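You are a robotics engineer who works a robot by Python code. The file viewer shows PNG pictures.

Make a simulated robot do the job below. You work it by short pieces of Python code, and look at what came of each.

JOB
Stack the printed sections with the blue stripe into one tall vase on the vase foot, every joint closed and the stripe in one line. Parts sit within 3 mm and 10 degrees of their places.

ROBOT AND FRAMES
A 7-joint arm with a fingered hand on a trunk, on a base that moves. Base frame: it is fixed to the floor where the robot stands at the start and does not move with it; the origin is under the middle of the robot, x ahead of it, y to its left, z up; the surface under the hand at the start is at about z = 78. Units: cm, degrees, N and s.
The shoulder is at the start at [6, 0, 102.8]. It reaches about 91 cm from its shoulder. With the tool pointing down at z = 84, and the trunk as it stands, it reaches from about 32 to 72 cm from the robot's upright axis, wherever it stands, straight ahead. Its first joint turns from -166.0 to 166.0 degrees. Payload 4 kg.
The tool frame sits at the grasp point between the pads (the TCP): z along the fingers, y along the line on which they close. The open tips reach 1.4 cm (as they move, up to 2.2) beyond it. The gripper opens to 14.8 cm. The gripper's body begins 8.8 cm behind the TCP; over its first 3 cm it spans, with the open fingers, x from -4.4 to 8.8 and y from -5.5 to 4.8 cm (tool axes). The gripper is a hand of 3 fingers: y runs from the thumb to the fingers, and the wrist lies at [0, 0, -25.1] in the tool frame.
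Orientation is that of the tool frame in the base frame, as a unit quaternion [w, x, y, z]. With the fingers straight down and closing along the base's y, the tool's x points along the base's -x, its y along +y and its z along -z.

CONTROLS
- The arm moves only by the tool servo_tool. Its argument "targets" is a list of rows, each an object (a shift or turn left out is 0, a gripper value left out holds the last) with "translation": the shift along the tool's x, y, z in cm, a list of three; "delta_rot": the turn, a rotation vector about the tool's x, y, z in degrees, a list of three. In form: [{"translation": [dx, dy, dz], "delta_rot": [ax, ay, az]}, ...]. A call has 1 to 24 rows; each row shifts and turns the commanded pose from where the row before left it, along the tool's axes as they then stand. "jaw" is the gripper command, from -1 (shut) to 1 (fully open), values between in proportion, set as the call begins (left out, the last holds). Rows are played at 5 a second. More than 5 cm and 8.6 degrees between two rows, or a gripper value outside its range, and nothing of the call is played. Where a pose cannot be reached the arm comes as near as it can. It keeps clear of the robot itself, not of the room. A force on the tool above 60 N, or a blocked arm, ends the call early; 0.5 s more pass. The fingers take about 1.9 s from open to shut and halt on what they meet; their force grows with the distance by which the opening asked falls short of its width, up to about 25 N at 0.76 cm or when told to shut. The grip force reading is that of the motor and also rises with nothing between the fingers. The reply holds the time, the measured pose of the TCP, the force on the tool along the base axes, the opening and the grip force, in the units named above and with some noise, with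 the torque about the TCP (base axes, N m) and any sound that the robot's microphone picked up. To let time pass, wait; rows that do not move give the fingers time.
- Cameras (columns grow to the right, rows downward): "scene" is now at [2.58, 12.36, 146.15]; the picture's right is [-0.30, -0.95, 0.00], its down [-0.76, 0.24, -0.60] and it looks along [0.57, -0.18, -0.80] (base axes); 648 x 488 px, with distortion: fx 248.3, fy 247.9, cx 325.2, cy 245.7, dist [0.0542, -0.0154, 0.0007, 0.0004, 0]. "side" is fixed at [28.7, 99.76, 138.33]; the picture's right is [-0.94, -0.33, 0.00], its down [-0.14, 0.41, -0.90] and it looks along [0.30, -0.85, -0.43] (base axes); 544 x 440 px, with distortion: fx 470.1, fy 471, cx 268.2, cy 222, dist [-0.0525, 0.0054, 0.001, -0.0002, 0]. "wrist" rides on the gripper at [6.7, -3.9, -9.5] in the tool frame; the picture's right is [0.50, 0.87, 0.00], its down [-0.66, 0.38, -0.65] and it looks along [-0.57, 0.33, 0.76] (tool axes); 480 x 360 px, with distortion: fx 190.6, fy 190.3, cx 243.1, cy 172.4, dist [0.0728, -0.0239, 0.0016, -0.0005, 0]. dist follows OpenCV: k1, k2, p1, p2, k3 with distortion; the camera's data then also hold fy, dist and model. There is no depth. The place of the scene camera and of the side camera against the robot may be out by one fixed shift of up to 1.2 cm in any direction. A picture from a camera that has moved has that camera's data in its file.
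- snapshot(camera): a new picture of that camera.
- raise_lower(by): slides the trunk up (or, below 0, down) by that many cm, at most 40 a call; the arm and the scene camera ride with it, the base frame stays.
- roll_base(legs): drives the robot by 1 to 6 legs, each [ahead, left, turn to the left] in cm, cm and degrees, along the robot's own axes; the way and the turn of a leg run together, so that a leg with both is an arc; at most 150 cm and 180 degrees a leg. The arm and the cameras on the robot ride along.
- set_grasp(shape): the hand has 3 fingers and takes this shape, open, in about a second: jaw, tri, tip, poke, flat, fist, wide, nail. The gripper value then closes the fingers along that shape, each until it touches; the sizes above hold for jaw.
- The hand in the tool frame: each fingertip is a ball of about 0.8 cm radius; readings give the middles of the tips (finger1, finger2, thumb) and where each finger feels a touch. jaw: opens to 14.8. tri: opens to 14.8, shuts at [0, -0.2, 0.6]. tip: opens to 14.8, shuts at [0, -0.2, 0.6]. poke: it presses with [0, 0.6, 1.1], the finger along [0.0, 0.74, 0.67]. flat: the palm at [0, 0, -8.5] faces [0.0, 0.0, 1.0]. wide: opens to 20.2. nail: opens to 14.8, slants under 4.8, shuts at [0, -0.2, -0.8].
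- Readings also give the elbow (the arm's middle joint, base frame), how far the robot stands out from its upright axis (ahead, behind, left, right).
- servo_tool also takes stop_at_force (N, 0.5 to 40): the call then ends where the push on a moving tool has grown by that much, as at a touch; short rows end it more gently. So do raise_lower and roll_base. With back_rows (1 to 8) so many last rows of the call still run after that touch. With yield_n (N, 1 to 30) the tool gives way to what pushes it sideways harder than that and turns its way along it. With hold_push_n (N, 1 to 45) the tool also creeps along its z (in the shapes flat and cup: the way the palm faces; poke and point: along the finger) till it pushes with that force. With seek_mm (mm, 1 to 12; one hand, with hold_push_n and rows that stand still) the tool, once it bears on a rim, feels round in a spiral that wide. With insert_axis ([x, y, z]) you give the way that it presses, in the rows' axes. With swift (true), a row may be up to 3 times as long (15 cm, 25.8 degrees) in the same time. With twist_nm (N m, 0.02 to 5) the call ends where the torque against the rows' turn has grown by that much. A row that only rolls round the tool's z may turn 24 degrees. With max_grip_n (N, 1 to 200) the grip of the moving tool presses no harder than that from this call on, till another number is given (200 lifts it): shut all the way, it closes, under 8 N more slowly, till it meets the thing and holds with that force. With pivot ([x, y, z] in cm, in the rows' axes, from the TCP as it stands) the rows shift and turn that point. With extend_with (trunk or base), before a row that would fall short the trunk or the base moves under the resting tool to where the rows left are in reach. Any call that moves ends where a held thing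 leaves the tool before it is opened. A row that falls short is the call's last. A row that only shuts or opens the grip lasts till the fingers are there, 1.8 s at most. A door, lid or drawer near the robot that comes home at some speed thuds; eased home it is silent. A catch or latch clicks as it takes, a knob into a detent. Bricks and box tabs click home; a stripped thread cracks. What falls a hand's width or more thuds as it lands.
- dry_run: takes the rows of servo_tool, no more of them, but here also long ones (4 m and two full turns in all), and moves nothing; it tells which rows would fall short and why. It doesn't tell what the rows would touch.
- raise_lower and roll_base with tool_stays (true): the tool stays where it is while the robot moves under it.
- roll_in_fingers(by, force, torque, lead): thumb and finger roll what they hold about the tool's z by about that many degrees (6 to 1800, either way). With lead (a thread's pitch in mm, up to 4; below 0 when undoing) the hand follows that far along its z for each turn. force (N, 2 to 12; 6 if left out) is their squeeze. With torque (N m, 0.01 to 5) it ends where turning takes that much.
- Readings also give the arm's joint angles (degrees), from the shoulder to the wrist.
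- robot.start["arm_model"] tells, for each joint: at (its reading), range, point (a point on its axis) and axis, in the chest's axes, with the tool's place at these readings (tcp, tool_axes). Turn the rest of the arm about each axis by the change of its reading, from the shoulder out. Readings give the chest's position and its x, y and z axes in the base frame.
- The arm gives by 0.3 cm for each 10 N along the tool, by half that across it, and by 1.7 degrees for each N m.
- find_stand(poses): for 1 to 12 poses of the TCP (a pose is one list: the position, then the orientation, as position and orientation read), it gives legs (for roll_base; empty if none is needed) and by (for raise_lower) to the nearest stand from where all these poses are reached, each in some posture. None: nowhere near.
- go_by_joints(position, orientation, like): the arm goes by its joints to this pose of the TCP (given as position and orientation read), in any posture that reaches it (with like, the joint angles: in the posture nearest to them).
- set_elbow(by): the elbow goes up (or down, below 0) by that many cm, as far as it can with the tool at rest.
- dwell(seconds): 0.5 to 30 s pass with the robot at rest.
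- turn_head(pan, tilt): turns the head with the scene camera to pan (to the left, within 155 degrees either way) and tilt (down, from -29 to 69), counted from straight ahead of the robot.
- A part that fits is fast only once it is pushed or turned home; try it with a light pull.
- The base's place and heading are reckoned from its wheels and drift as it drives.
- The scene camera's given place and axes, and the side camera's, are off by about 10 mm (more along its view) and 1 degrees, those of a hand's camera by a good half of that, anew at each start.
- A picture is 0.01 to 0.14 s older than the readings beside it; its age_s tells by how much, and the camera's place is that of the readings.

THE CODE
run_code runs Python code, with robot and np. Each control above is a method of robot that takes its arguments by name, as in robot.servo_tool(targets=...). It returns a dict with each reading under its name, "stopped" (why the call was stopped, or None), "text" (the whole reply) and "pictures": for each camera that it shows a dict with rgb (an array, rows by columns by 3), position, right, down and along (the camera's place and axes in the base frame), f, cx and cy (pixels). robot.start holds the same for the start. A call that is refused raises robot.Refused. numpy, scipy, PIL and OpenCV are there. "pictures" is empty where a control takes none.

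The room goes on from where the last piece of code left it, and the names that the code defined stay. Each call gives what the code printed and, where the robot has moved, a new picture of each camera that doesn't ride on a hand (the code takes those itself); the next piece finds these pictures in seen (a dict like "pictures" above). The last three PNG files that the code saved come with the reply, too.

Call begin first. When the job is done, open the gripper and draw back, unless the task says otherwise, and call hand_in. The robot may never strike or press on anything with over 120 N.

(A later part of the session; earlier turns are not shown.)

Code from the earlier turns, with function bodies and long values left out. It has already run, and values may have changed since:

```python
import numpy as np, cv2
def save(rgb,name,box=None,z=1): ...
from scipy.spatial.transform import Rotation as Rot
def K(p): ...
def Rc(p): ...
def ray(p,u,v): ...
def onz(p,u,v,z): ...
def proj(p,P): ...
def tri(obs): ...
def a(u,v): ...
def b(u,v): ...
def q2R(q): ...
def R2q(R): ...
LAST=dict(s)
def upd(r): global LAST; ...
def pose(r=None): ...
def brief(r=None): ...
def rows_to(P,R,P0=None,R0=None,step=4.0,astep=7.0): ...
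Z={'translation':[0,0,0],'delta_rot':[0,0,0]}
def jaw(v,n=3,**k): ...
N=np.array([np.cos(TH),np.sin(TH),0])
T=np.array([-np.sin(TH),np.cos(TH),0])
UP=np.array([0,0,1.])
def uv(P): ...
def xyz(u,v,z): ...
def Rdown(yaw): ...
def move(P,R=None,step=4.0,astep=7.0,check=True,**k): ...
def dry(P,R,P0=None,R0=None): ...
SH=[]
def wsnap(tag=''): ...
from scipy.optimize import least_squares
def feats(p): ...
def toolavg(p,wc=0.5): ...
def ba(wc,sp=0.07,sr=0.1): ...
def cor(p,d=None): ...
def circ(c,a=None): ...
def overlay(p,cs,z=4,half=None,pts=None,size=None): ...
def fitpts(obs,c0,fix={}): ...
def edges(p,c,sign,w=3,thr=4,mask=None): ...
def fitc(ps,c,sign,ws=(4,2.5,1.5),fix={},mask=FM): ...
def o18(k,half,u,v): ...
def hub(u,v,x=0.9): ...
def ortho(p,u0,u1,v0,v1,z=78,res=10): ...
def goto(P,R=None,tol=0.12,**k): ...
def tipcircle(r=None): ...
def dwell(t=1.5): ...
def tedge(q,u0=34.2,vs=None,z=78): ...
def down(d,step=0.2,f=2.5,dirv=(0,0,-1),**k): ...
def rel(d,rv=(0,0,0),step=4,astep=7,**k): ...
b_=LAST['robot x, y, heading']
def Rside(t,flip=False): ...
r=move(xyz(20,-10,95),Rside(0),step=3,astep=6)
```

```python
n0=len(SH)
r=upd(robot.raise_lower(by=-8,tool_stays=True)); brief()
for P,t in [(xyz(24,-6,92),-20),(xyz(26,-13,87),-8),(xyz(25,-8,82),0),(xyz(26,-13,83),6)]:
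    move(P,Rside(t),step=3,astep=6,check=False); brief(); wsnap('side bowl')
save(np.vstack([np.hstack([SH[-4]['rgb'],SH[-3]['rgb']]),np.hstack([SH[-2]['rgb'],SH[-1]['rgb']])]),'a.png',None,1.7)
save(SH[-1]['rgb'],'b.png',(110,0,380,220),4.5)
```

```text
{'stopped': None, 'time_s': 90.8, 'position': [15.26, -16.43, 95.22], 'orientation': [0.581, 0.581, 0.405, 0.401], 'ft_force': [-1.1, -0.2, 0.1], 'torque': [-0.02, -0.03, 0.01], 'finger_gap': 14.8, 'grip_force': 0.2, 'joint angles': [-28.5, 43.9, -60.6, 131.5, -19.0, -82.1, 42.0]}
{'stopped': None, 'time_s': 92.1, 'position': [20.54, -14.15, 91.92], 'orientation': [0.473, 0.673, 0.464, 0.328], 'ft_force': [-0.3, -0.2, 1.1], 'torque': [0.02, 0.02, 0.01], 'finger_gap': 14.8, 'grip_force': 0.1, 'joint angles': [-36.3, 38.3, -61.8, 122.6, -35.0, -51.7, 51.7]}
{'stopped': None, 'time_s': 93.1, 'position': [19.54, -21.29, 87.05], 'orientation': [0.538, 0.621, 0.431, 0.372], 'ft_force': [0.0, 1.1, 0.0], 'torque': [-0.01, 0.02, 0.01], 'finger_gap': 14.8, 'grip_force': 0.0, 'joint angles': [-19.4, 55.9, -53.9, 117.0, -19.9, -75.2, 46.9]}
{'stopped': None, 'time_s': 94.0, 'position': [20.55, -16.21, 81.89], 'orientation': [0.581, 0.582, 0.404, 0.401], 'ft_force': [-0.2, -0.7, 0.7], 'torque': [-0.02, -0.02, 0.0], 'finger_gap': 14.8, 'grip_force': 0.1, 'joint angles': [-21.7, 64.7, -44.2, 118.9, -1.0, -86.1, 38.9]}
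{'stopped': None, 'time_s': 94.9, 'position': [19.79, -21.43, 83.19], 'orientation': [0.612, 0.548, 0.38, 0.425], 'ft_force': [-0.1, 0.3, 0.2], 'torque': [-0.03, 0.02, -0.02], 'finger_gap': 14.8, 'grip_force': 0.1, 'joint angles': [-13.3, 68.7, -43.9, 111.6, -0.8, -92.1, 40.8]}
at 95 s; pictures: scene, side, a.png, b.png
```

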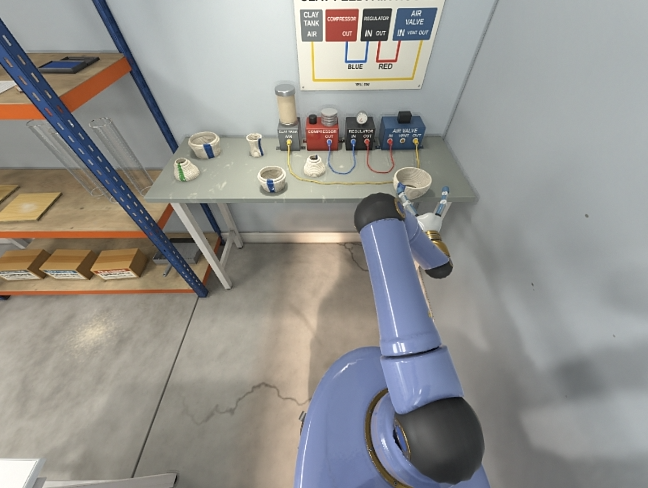

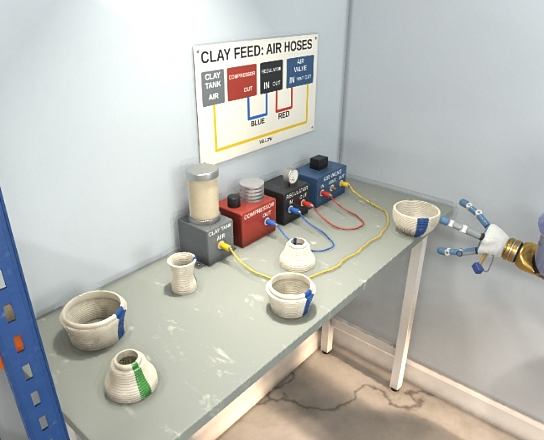

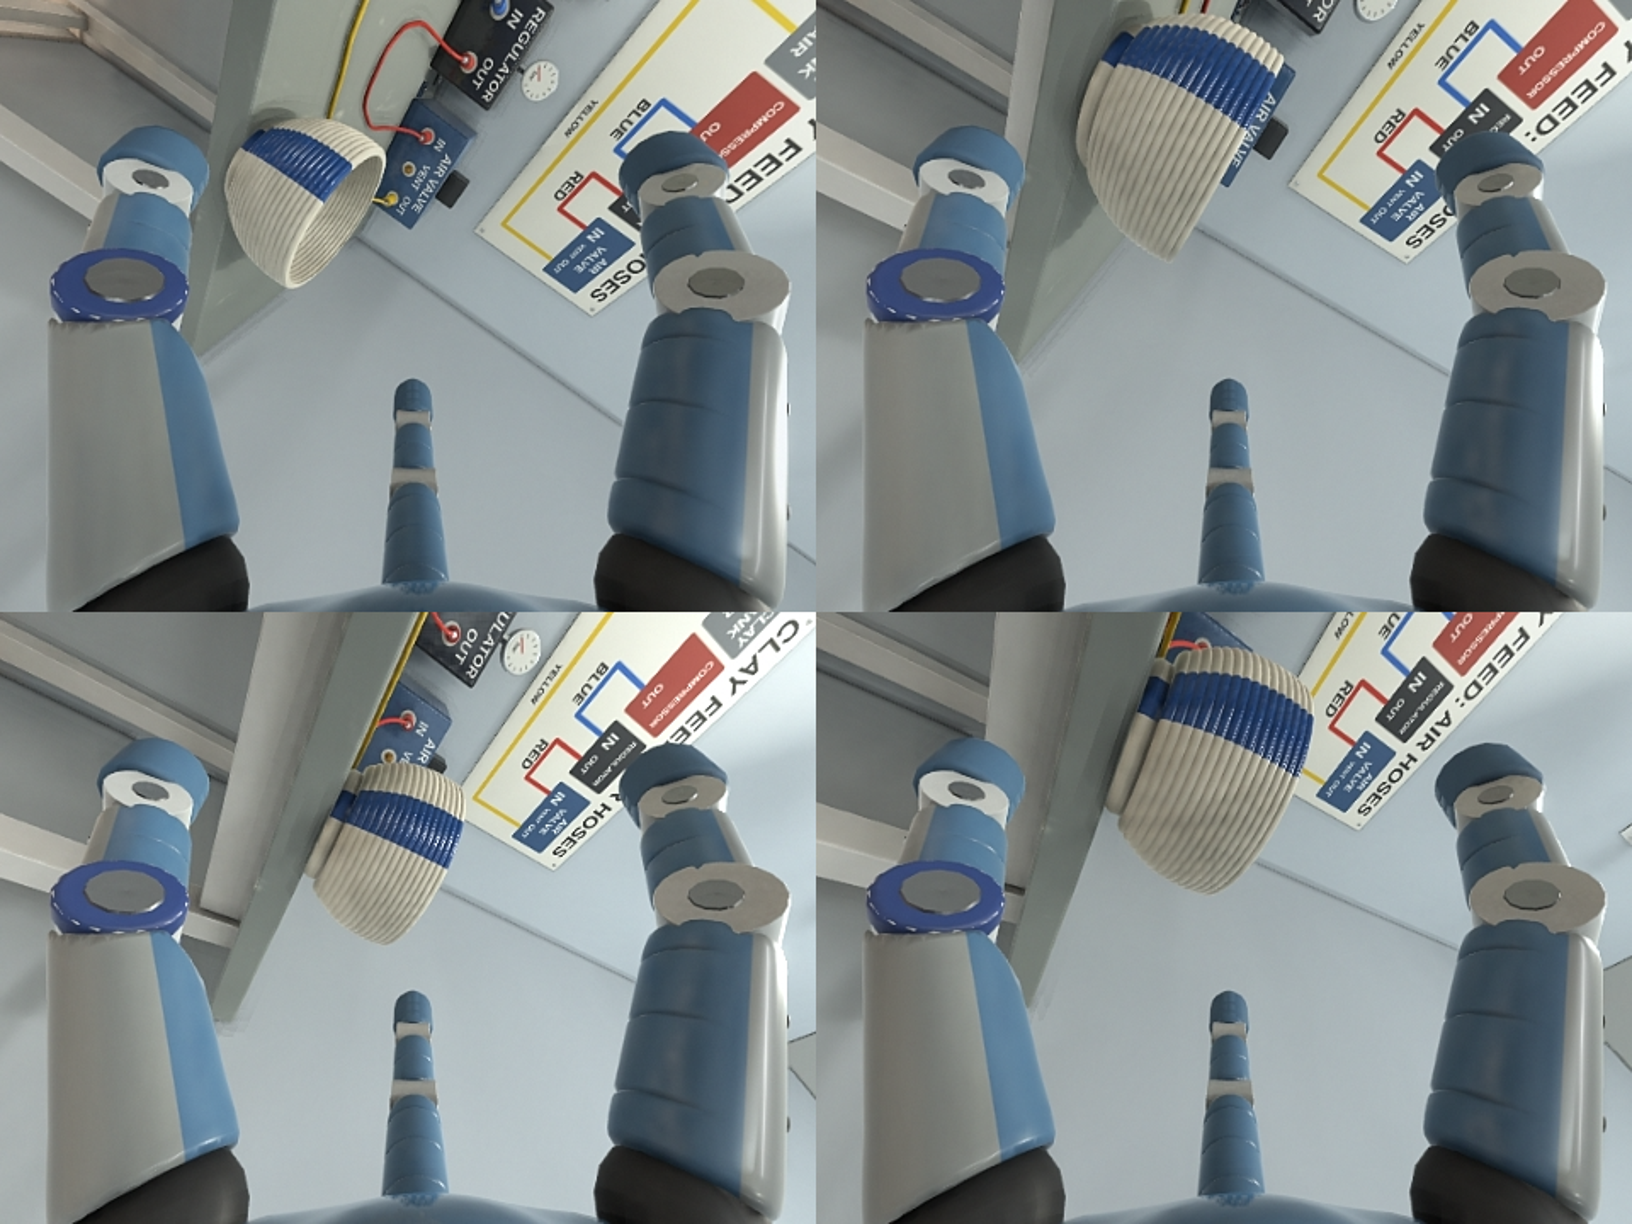

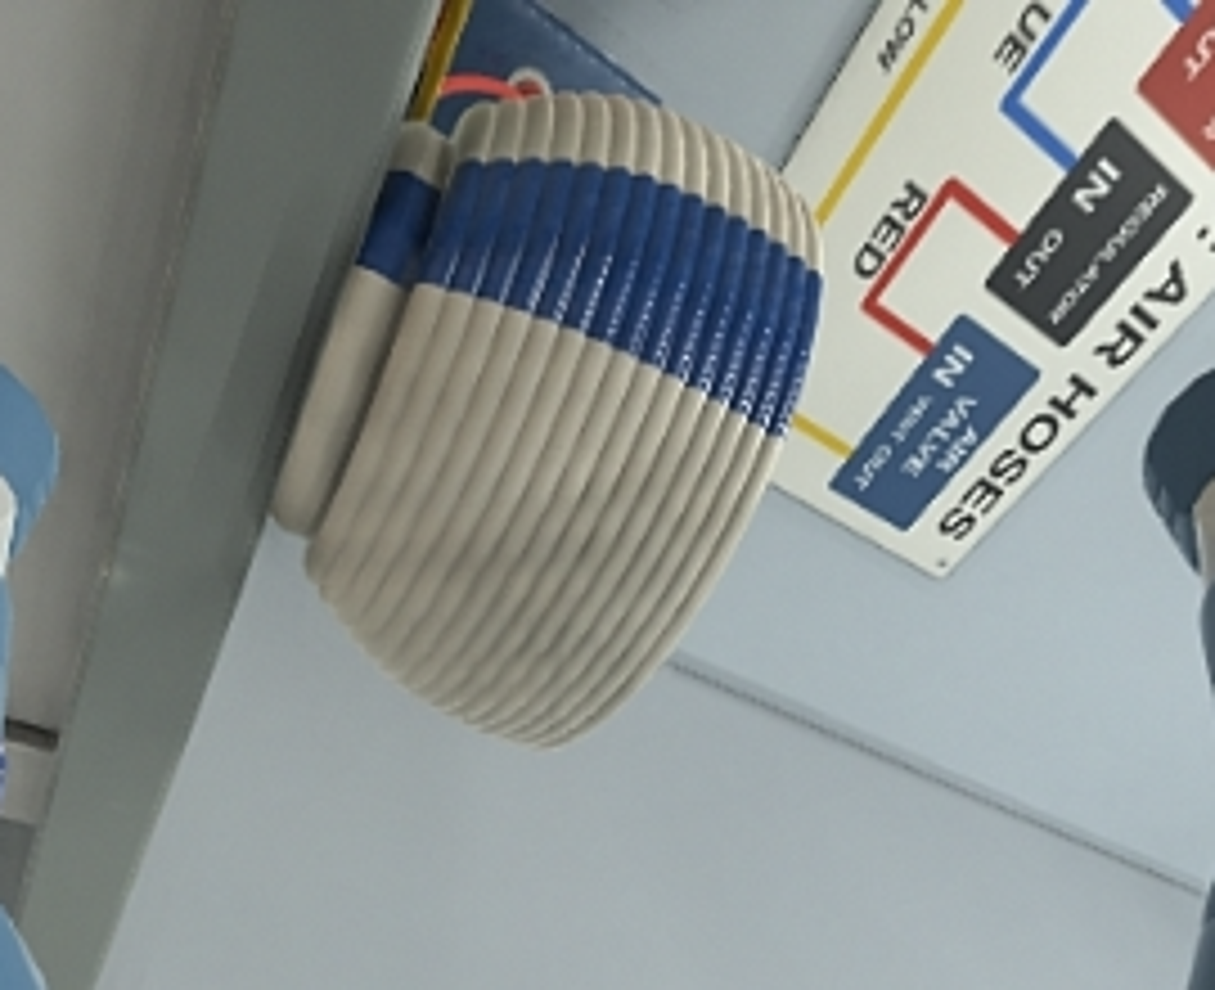

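```python
Q=[cor(p) for p in SH[n0:]]
def o17(k,u,v): return (Q[k],(u-816*(k%2)+.5)/1.7-.5,(v-612*(k//2)+.5)/1.7-.5)
def ob_(u,v): return (Q[3],110+(u+.5)/4.5-.5,(v+.5)/4.5-.5)
A=tri([o17(0,326,203),o17(1,1243,131),o17(2,446,868),ob_(783,440)]);print(uv(A[0]),A[1])
B=tri([o17(0,351,165),o17(1,1277,72),o17(2,462,827),ob_(821,277)]);print(uv(B[0]),B[1])
C_=tri([o17(2,352,815),ob_(413,283),o17(1,1117,66)]);print(uv(C_[0]),C_[1])
def profview(q,c,hw=8,z0=76.5,z1=86.5,res=60):
    # picture resampled onto the vertical plane through the axis that faces the camera
    d=np.array([c[0],c[1],0])-q['position']*[1,1,0]; D=np.linalg.norm(d); d/=D; e=np.cross(d,UP)
    ss,zz=np.meshgrid(np.arange(-hw,hw,1/res),np.arange(z1,z0,-1/res))
    P=np.array([c[0],c[1],0])+ss.ravel()[:,None]*e+zz.ravel()[:,None]*UP; m=proj(q,P).astype(np.float32)
    im=cv2.remap(q['rgb'],m[:,0].reshape(ss.shape),m[:,1].reshape(ss.shape),cv2.INTER_CUBIC)
    def to(P):
        o=q['position']; t=D/((P-o)@d); X=o+(P-o)*t[:,None]; return np.c_[((X-np.array([c[0],c[1],0]))@e+hw)*res,(z1-X[:,2])*res]
    return im,to
def showprof(q,c,prof,z0=78,**k):
    im,to=profview(q,c,**k)
    for i,(r_,h) in enumerate(prof):
        for x in to(circ([c[0],c[1],z0+h,r_],np.radians(np.arange(0,360,5)))): cv2.circle(im,(int(x[0]),int(x[1])),1,[(255,0,0),(0,160,0),(255,0,255)][i%3],-1)
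    return im
ob=[o17(0,u,v) for u,v in [(326,203),(351,165),(384,150),(379,205),(335,270),(292,287),(298,250)]]+[o17(1,u,v) for u,v in [(1243,131),(1277,72),(1173,261),(1210,195)]]+[o17(2,446,868),o17(2,462,827),ob_(783,440),ob_(821,277),ob_(690,630)]
rays=ob
def res(x):
    c=[x[0],x[1],x[2],6.3]; out=[]
    for p,u,v in ob:
        out.append(np.min(np.linalg.norm(proj(p,circ(c,np.radians(np.arange(0,360,.25))))-[u,v],axis=1)))
    return out
o=least_squares(res,[*xyz(36.9,-13,84.8)],diff_step=1e-3,loss='soft_l1');c=o.x;print(uv(c),np.round(o.fun,1))
PROF=[(3.85,0),(4.5,1.15),(5.6,3.3),(6.3,6.8)]
save(np.vstack([np.hstack([showprof(Q[k],c,PROF,res=50) for k in (0,1)]),np.hstack([showprof(Q[k],c,PROF,res=50) for k in (2,3)])]),'a.png')
```

```text
[31.12 -9.34 84.96] [0.15, 0.19, 0.05, 0.13]
[32.89 -7.23 84.86] [0.09, 0.18, 0.19, 0.09]
[ 32.99 -10.42  78.96] [0.34, 0.16, 0.22]
[ 36.24 -12.98  85.06] [0.6 2.5 0.1 3.8 4.9 0.1 0.5 0.1 0.4 0.1 1.4 1.5 0.7 0.3 0.1 1.5]
at 95 s; pictures: a.png
```

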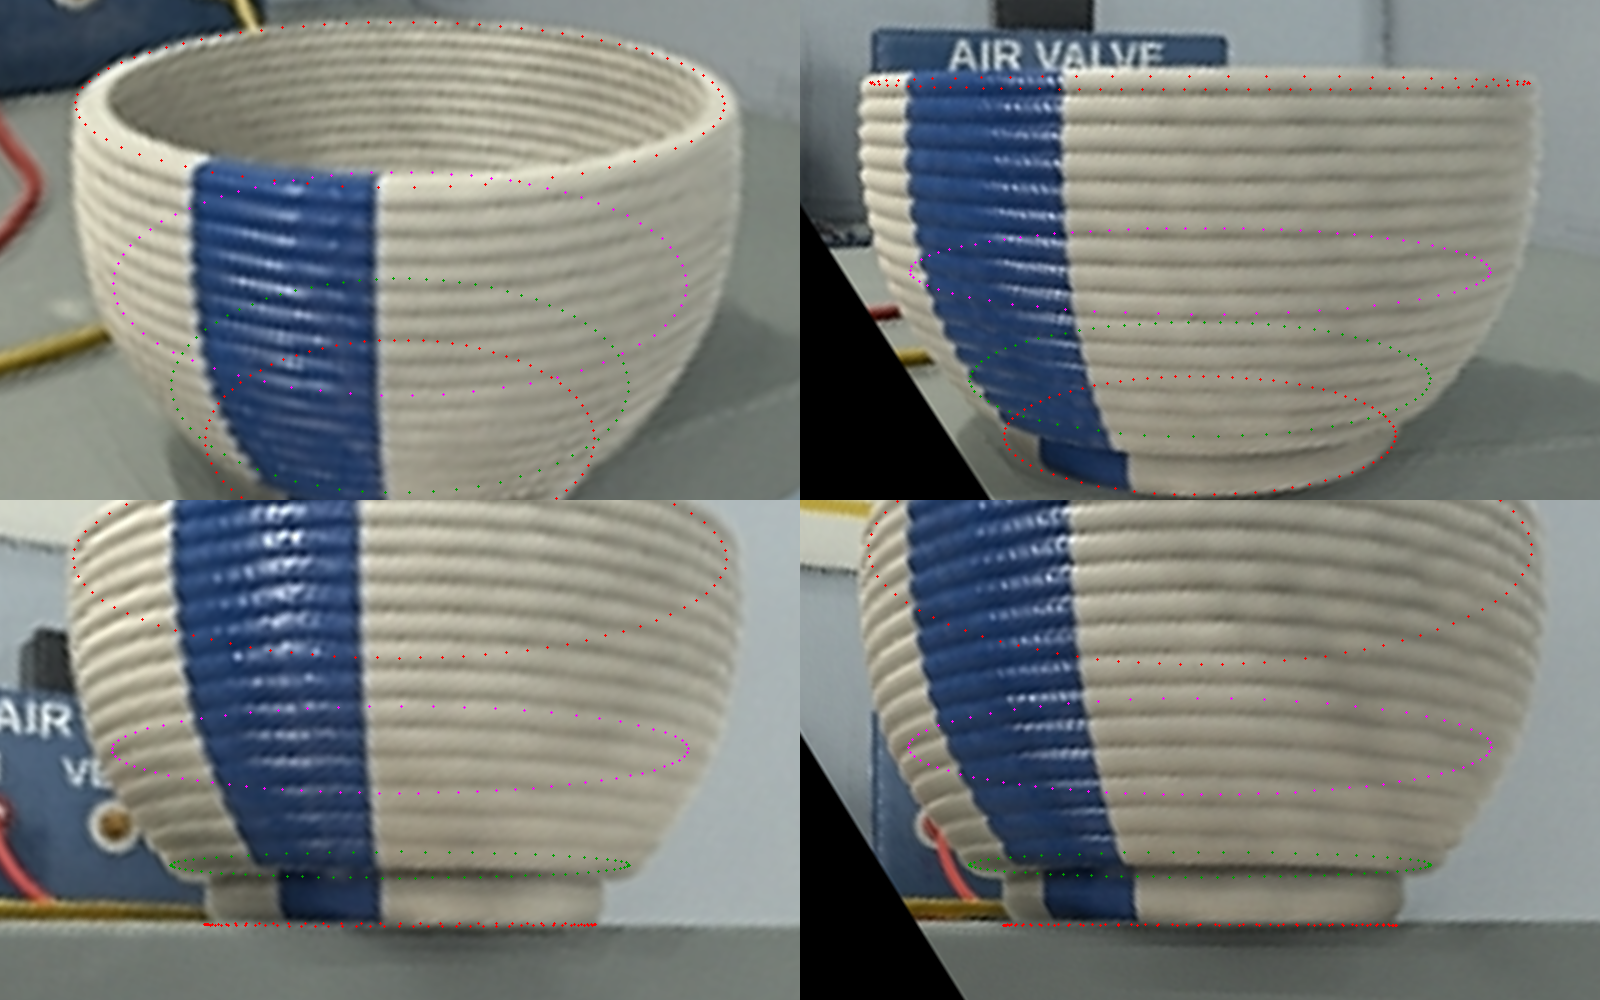

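```python
jaw(0.6); print(LAST['fingertips'])
Rs=Rside(-8)
goto(xyz(26,-13.07,83.6),Rs); brief()
goto(xyz(30.2,-13.07,83.35),Rs,step=0.6,stop_at_force=3); print(LAST['text']); print(uv(pose()[0]))
def tipsw(r=None):
    P,R=pose(r); return np.array([uv(P+R@np.array(t)) for t in (r or LAST)['fingertips']])
print(tipsw())
p=wsnap('pre'); q=cor(p); cB=xyz(36.2,-13.07,0)
PROF=[(3.9,0),(3.9,1.0),(4.5,1.0),(6.35,6.9)]
save(p['rgb'],'a.png',None,2.5); save(showprof(q,cB,PROF,z0=78.05,z1=89,res=60,hw=10) if False else showprof(q,cB,PROF,78.05,z1=89,res=60,hw=10),'b.png')
```

```text
[[5.85, 3.28, 0.6], [-5.85, 3.32, 0.61], [-0.02, -6.69, 0.59]]
{'stopped': None, 'time_s': 97.7, 'position': [19.8, -21.31, 83.67], 'orientation': [0.537, 0.622, 0.429, 0.375], 'ft_force': [0.5, -1.0, -0.5], 'torque': [-0.01, 0.02, 0.0], 'finger_gap': 11.65, 'grip_force': 0.1, 'joint angles': [-18.2, 61.0, -51.5, 115.7, -15.7, -77.9, 46.3]}
time_s: 99.8
position: [23.59, -22.82, 83.28]
orientation: [0.54, 0.62, 0.43, 0.372]
ft_force: [-0.7, 0.4, 0.3]
torque: [0.03, 0.0, 0.03]
finger_gap: 11.65
grip_force: 0.2
shape: jaw
fingertips: [[5.85, 3.28, 0.6], [-5.76, 3.44, 0.64], [-0.02, -6.69, 0.59]]
joint angles: [-17.2, 63.9, -50.8, 106.8, -14.6, -71.7, 48.0]
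elbow: [-1.63, 10.72, 107.46]
joints allow a turn about the tool's z of: [300.0, -280.0]
trunk travel left (down, up): [-38.3, 20.7]
robot x, y, heading: [-38.48, 18.31, -21.3]
stands out: [74.6, 33.4, 32.9, 28.1]
chest position: [-38.23, 17.97, 94.83]
chest axes: [[0.9337, -0.3579, -0.0001], [0.3579, 0.9337, -0.0001], [0.0001, 0.0, 1.0]]
head pan, tilt: [0.0, 50.0]
[ 30.11 -13.06  83.28]
[[ 31.17  -7.2   86.43]
 [ 31.22 -18.81  86.62]
 [ 29.76 -13.1   76.57]]
at 100 s; pictures: scene, side, a.png, b.png
```

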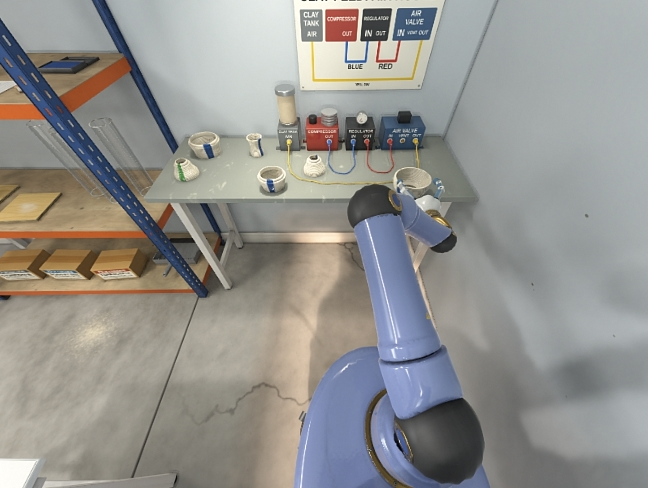

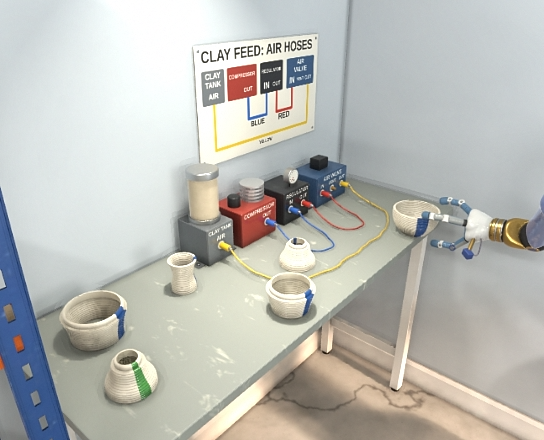

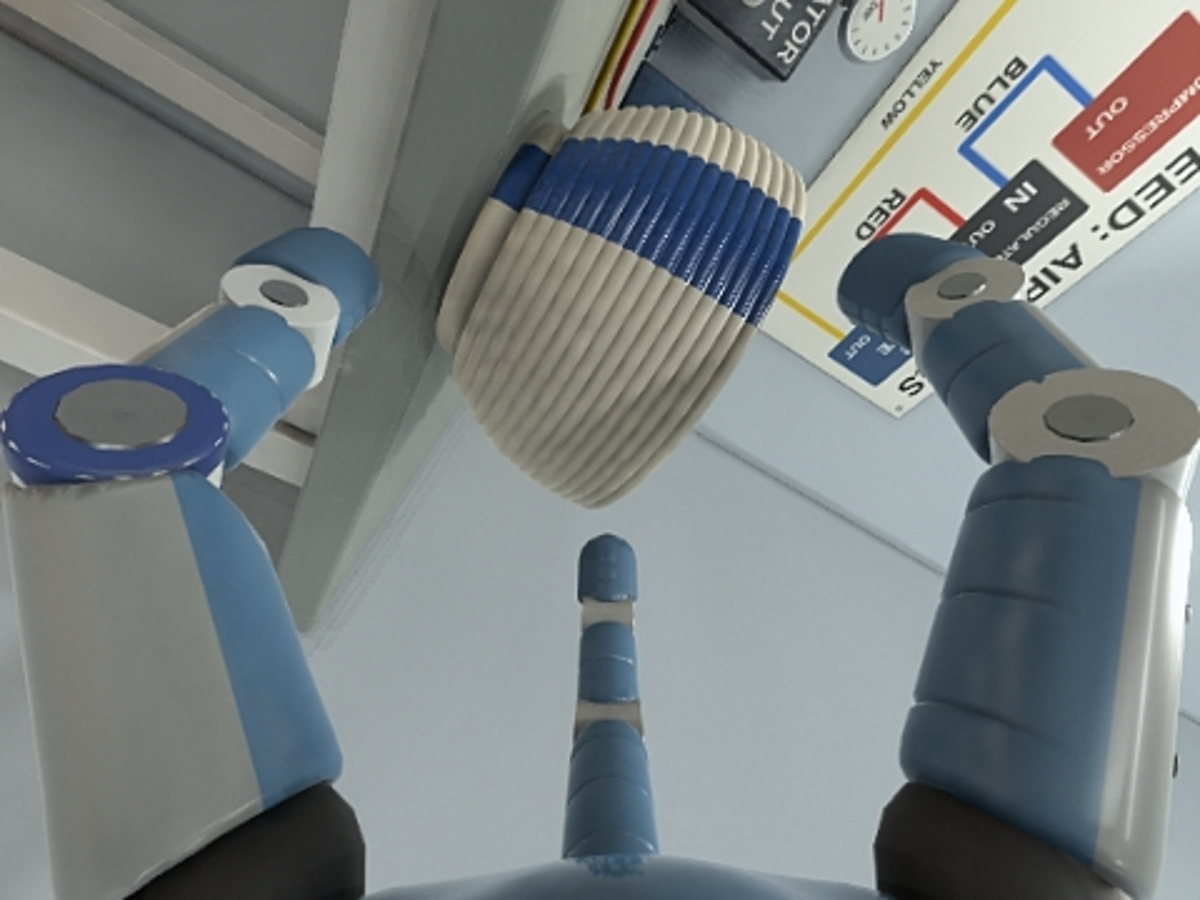

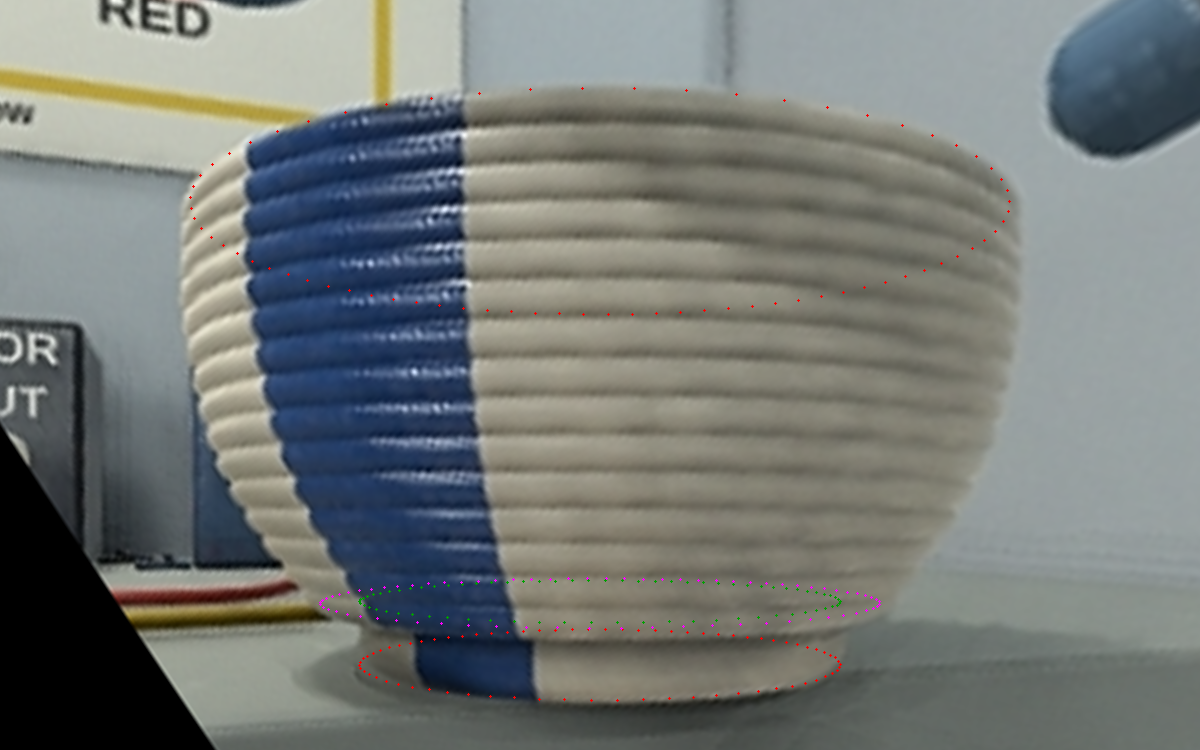

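```python
def show(r=None):
    r=r or LAST; P,R=pose(r)
    print('stop',r['stopped'],'| tcp',uv(P),'gap',r['finger_gap'],'grip',r['grip_force'],'F',r.get('mean force',r['ft_force']),'T',r['torque'])
    print(' tips',tipsw(r).tolist(),'r',[round(float(np.hypot(t[0],t[1])),2) for t in r['fingertips']])
    if r.get('touch') is not None: print(' touch',[None if t is None else uv(P+R@np.array(t)).tolist() for t in r['touch']])
    for k in r:
        if 'sound' in k or 'heard' in k: print(k,r[k])
goto(xyz(31.62,-13.07,83.2),Rs,step=0.3,stop_at_force=3); show()
jaw(0.27,max_grip_n=6); show()
p=wsnap('pre2'); save(p['rgb'],'a.png',None,2.5)
```

```text
stop None | tcp [ 31.67 -12.91  83.16] gap 11.65 grip 0.1 F [0.6, 0.1, 0.2] T [0.0, 0.0, 0.0]
 tips [[32.73, -7.05, 86.31], [32.77, -18.66, 86.5], [31.32, -12.95, 76.45]] r [6.71, 6.71, 6.69]
stop None | tcp [ 31.67 -12.89  83.18] gap 9.39 grip 0.0 F [-0.2, 0.02, 0.09] T [0.0, 0.01, 0.0]
 tips [[32.62, -8.19, 85.74], [32.68, -17.58, 85.76], [31.51, -12.85, 77.65]] r [5.4, 5.41, 5.5]
at 103 s; pictures: scene, side, a.png
```

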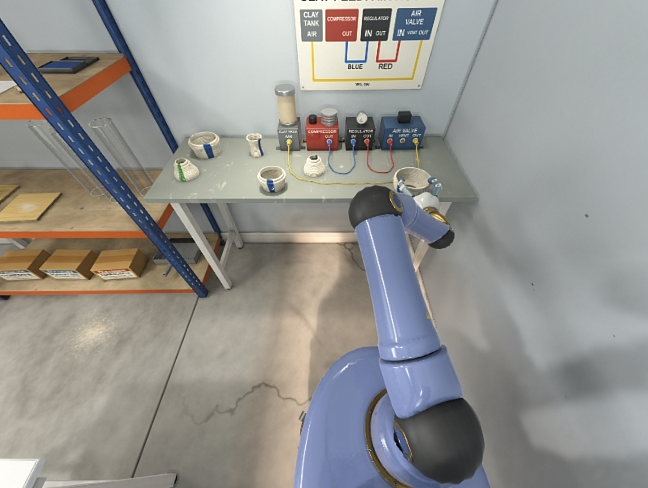

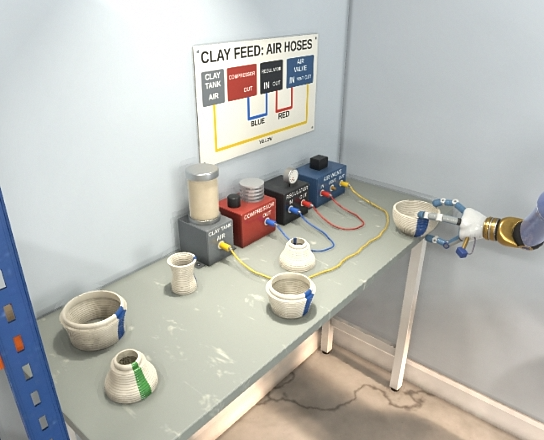

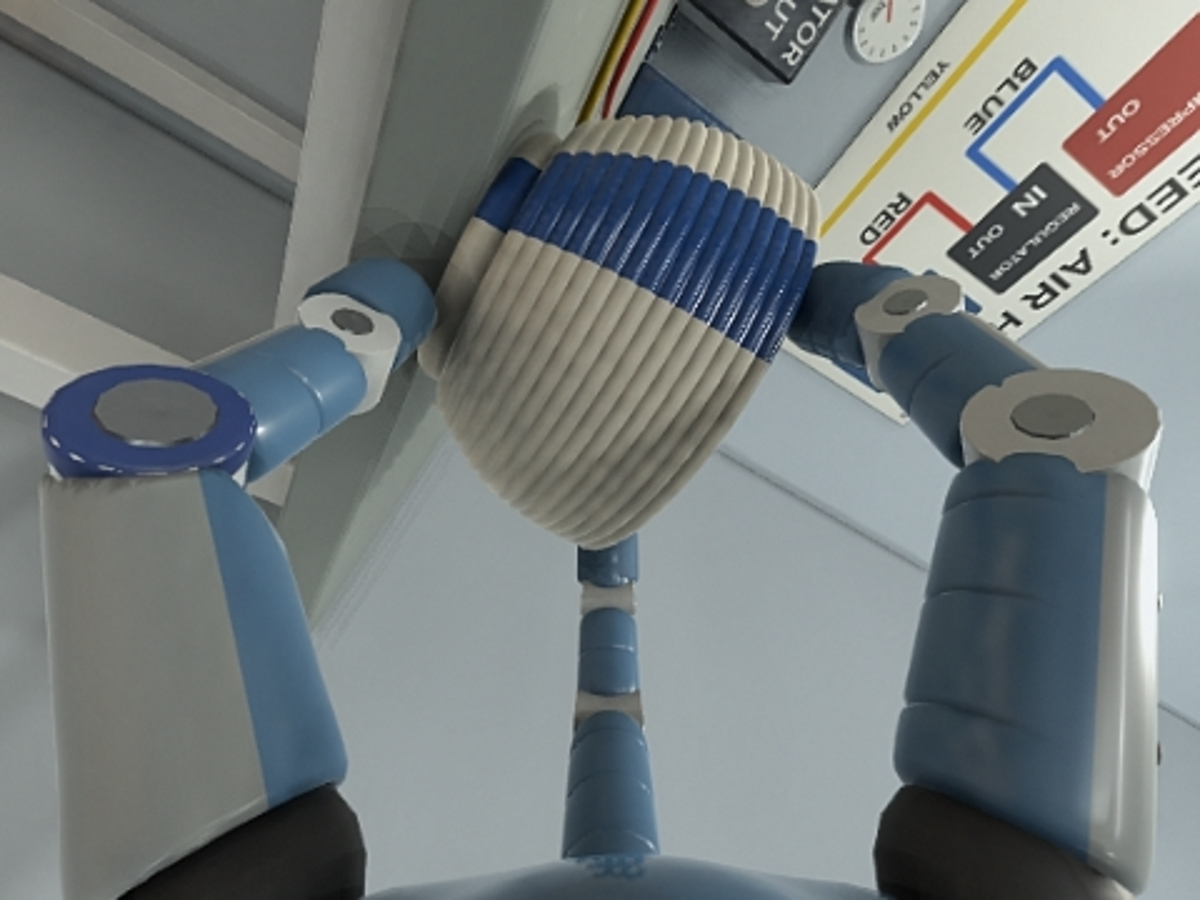

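```python
rel(0.15*UP-0.15*T); show()
jaw(-1,max_grip_n=7); show(); print(LAST['text'])
p=wsnap('side grip'); q=cor(p); save(p['rgb'],'a.png',None,2.5); save(showprof(q,cB,PROF,78.05,z1=89,res=50,hw=10),'b.png')
```

```text
stop None | tcp [ 31.67 -13.2   83.2 ] gap 9.39 grip 0.1 F [-0.3, -0.3, -0.1] T [0.02, -0.01, 0.05]
 tips [[32.62, -8.5, 85.76], [32.68, -17.89, 85.78], [31.51, -13.16, 77.67]] r [5.4, 5.41, 5.5]
stop None | tcp [ 31.73 -13.13  83.4 ] gap 7.12 grip 0.0 F [-0.13, -0.16, 0.2] T [-0.02, 0.03, 0.0]
 tips [[32.53, -10.27, 85.0], [32.59, -16.09, 85.11], [31.59, -13.16, 78.04]] r [3.32, 3.47, 5.33]
 touch [[31.49, -9.31, 84.95], [31.6, -16.9, 84.97], None]
time_s: 105.7
position: [25.08, -23.45, 83.4]
orientation: [0.54, 0.62, 0.43, 0.372]
ft_force: [0.9, 0.0, 0.8]
mean force: [-0.13, -0.16, 0.2]
torque: [-0.02, 0.03, 0.0]
finger_gap: 7.12
grip_force: 0.0
shape: jaw
fingertips: [[2.85, 1.71, 0.57], [-2.97, 1.8, 0.62], [-0.02, -5.33, 0.61]]
touch: [[3.81, 1.51, -0.46], [-3.78, 1.53, -0.34], -]
joint angles: [-16.4, 64.4, -50.3, 103.4, -14.7, -69.3, 48.5]
elbow: [-1.69, 10.32, 107.23]
joints allow a turn about the tool's z of: [300.0, -280.0]
trunk travel left (down, up): [-38.3, 20.7]
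robot x, y, heading: [-38.48, 18.31, -21.3]
stands out: [76.0, 33.4, 32.9, 28.1]
chest position: [-38.23, 17.97, 94.83]
chest axes: [[0.9337, -0.3579, 0.0], [0.3579, 0.9337, -0.0001], [0.0001, 0.0, 1.0]]
head pan, tilt: [0.0, 50.0]
at 106 s; pictures: scene, side, a.png, b.png
```

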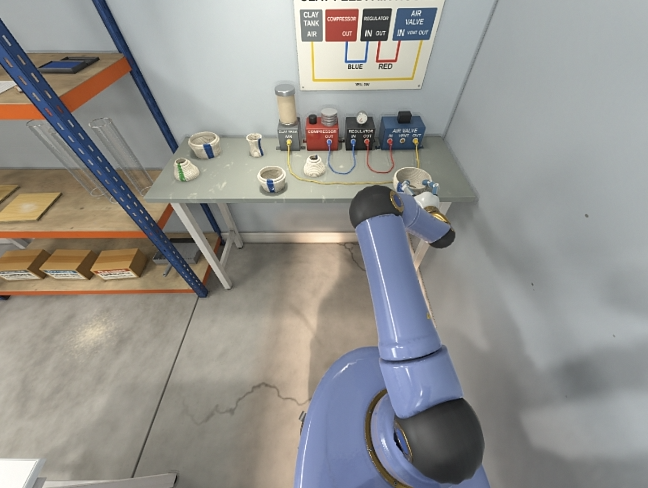

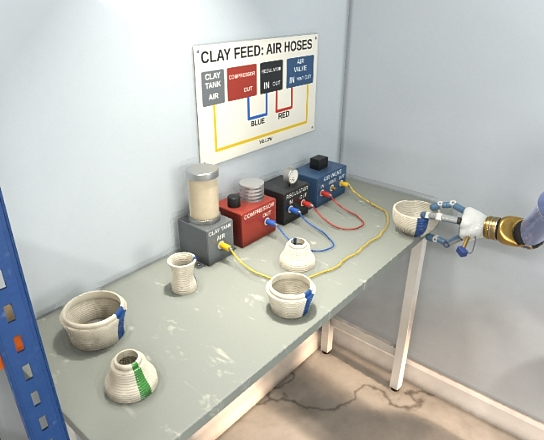

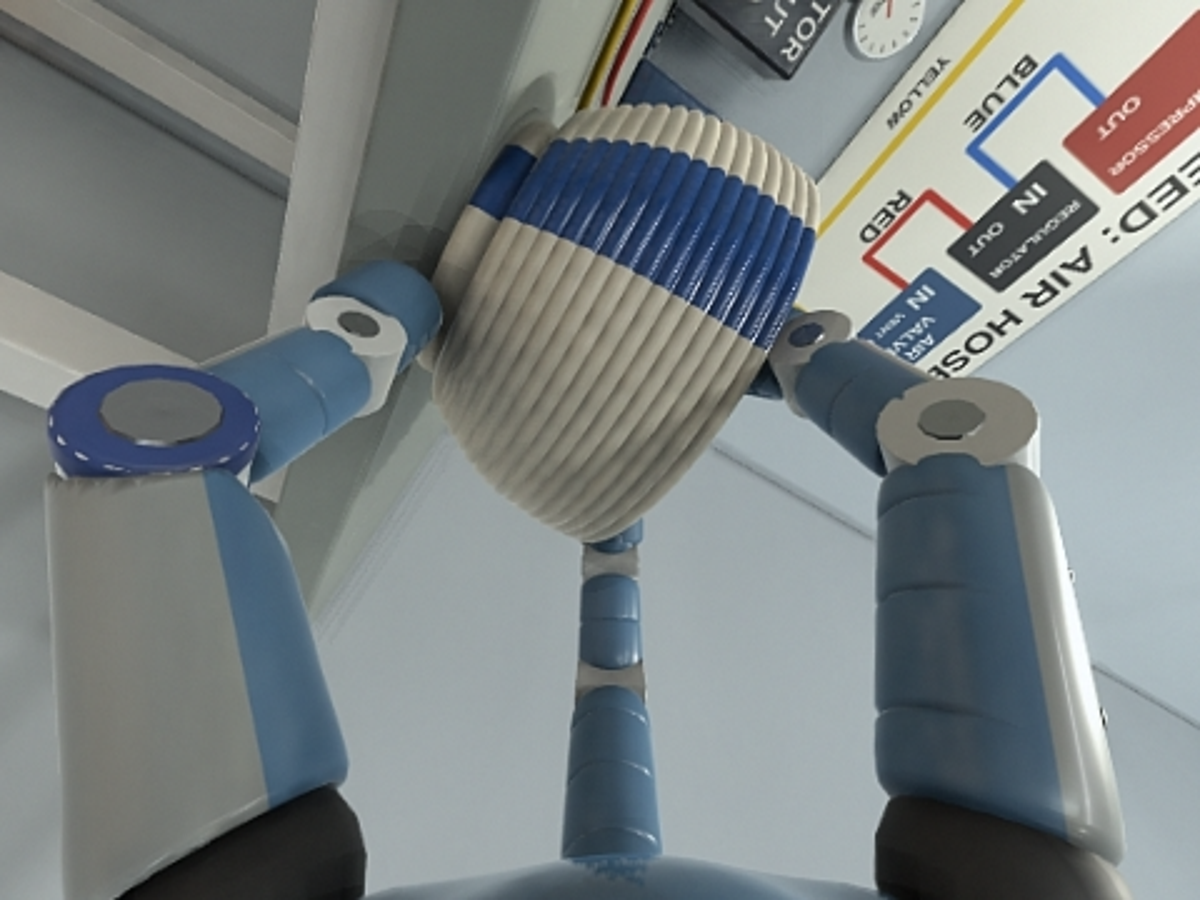

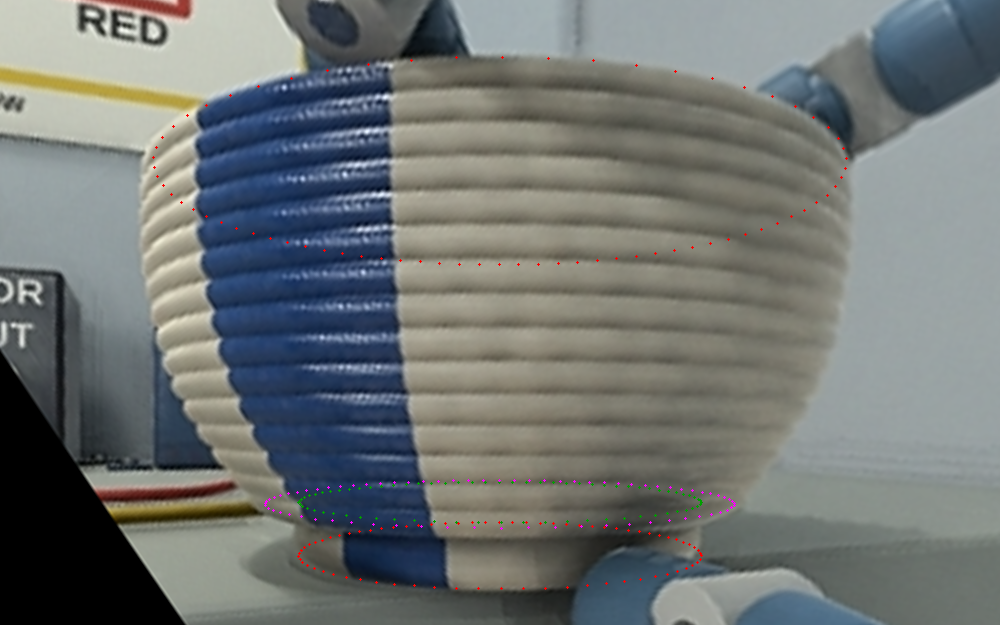

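```python
r=upd(robot.servo_tool(targets=[Z]*8)); show()
p=wsnap('side grip'); q=cor(p); save(p['rgb'],'a.png',None,2.5); save(showprof(q,cB,PROF,78.05,z1=89,res=50,hw=10),'b.png')
```

```text
stop None | tcp [ 31.7  -13.13  83.36] gap 4.48 grip 5.8 F [-0.34, -0.03, 1.73] T [0.01, 0.08, -0.01]
 tips [[32.39, -12.55, 83.55], [32.52, -13.82, 83.67], [31.55, -13.17, 78.0]] r [0.65, 0.81, 5.33]
 touch [[29.5, -10.35, 84.31], [29.78, -15.94, 84.51], [31.85, -13.15, 78.42]]
at 108 s; pictures: scene, side, a.png, b.png
```

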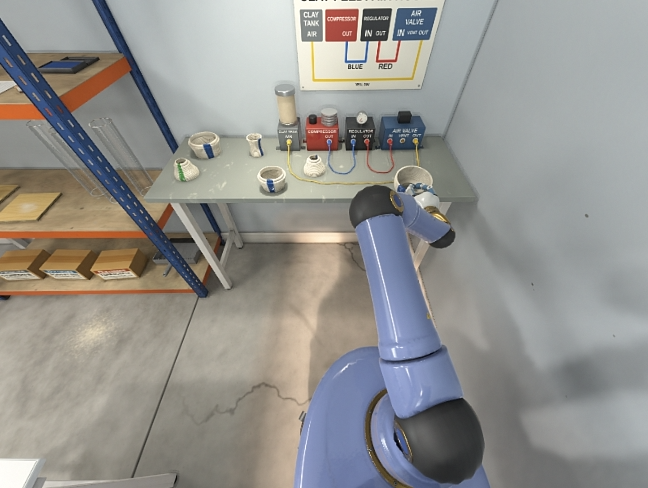

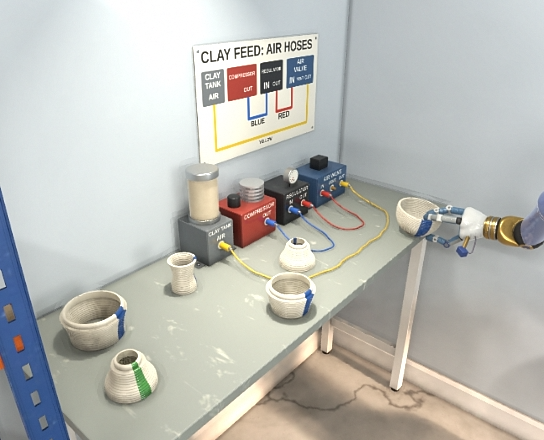

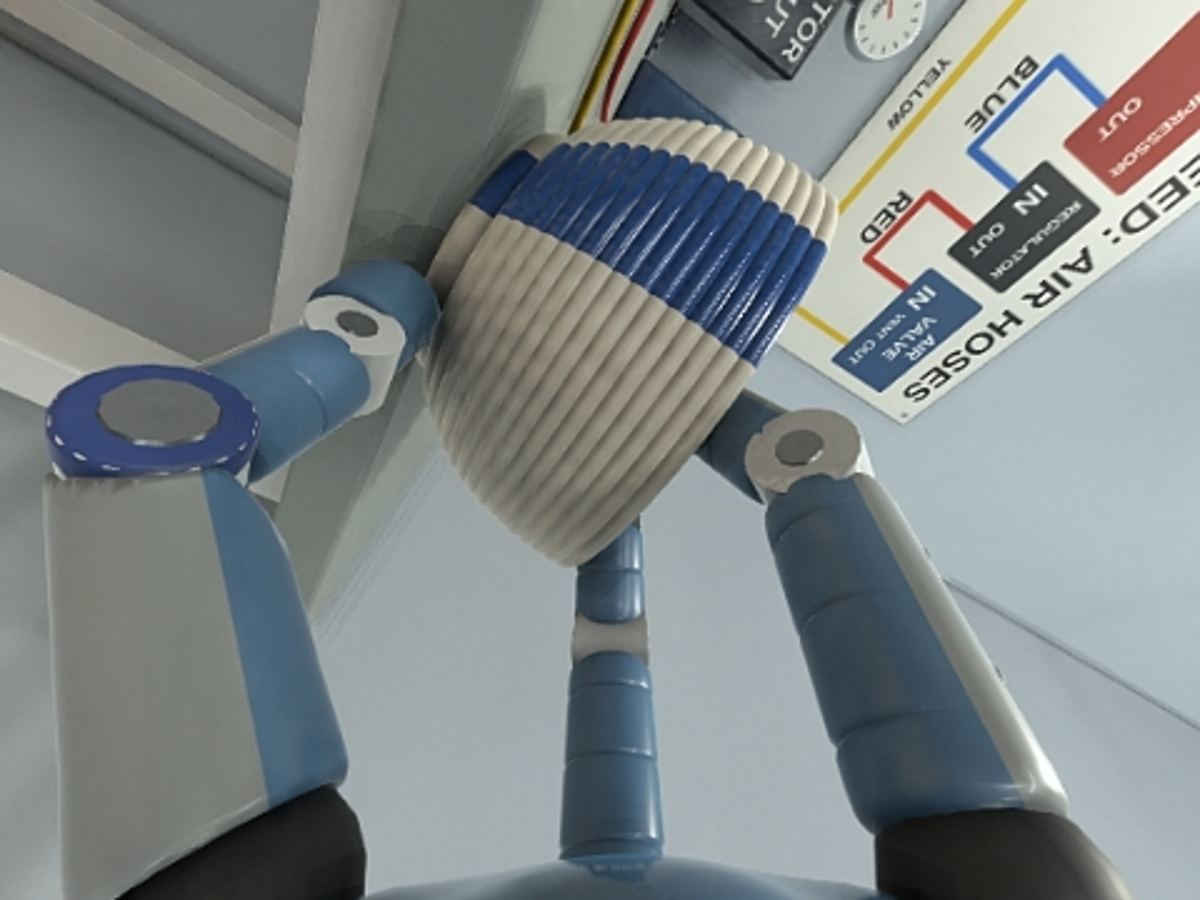

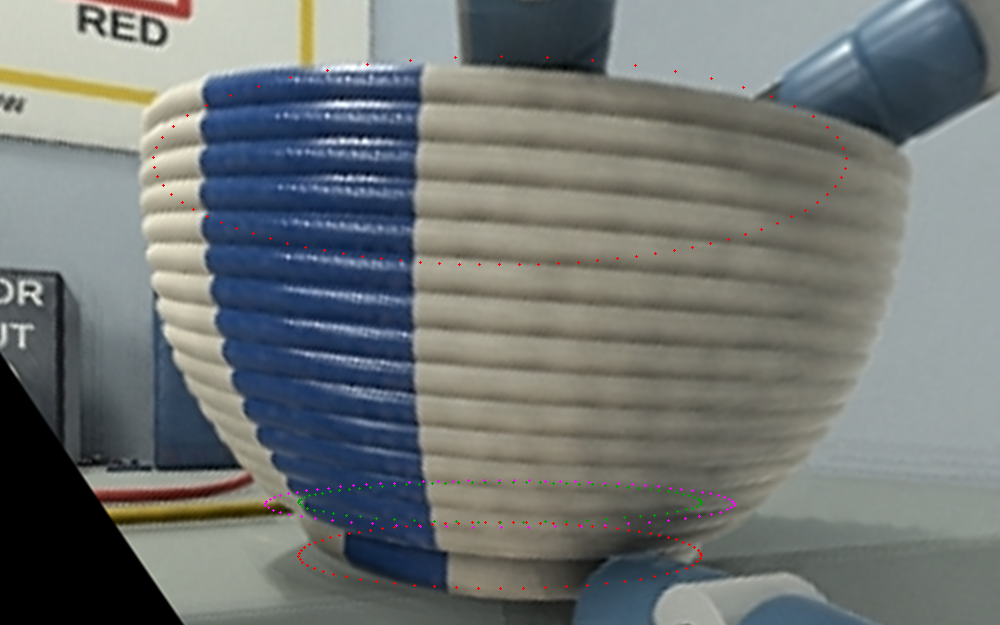

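```python
for v in [-0.55,-0.35,-0.15,0.05,0.2]:
    jaw(v,n=4); print(v); show()
p=wsnap('side grip'); q=cor(p); save(p['rgb'],'a.png',None,2.5); save(showprof(q,cB,PROF,78.05,z1=89,res=50,hw=10),'b.png')
```

```text
-0.55
stop None | tcp [ 31.6  -13.32  83.31] gap 4.33 grip 6.7 F [0.01, 0.03, 0.18] T [0.03, 0.07, 0.04]
 tips [[32.05, -12.83, 83.16], [32.18, -13.82, 83.44], [31.44, -13.38, 78.02]] r [0.5, 0.54, 5.26]
 touch [[29.16, -10.42, 84.27], [29.63, -16.18, 84.26], [31.41, -13.34, 78.59]]
-0.35
stop None | tcp [ 31.62 -13.32  83.31] gap 4.8 grip 2.0 F [-0.09, -0.17, -0.95] T [0.01, 0.08, 0.0]
 tips [[32.19, -11.51, 84.53], [32.04, -15.02, 84.61], [31.64, -13.37, 79.46]] r [2.21, 2.17, 3.81]
 touch [[29.29, -8.99, 85.57], [29.12, -17.58, 85.49], [31.6, -13.37, 79.93]]
-0.15
stop None | tcp [ 31.62 -13.32  83.31] gap 6.23 grip 2.2 F [-0.07, 0.2, -0.91] T [0.03, 0.06, 0.0]
 tips [[32.29, -10.76, 84.82], [32.27, -15.89, 84.99], [31.54, -13.28, 78.77]] r [3.01, 3.12, 4.5]
 touch [[30.79, -9.02, 85.24], [30.38, -17.69, 85.32], [31.67, -13.36, 79.23]]
0.05
stop None | tcp [ 31.68 -13.01  83.28] gap 7.21 grip 1.3 F [-0.11, 0.1, -0.93] T [0.02, 0.05, 0.02]
 tips [[32.49, -9.74, 85.27], [32.44, -16.33, 85.28], [31.52, -12.94, 78.45]] r [3.88, 3.92, 4.8]
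 touch [[31.85, -9.27, 84.93], [31.74, -17.06, 84.95], [31.78, -12.95, 78.86]]
0.2
stop None | tcp [ 31.66 -13.01  83.32] gap 8.94 grip 0.1 F [-0.07, 0.26, -0.72] T [-0.01, 0.01, -0.01]
 tips [[32.63, -8.51, 85.8], [32.68, -17.5, 85.81], [31.47, -13.01, 78.01]] r [5.19, 5.19, 5.29]
at 116 s; pictures: scene, side, a.png, b.png
```

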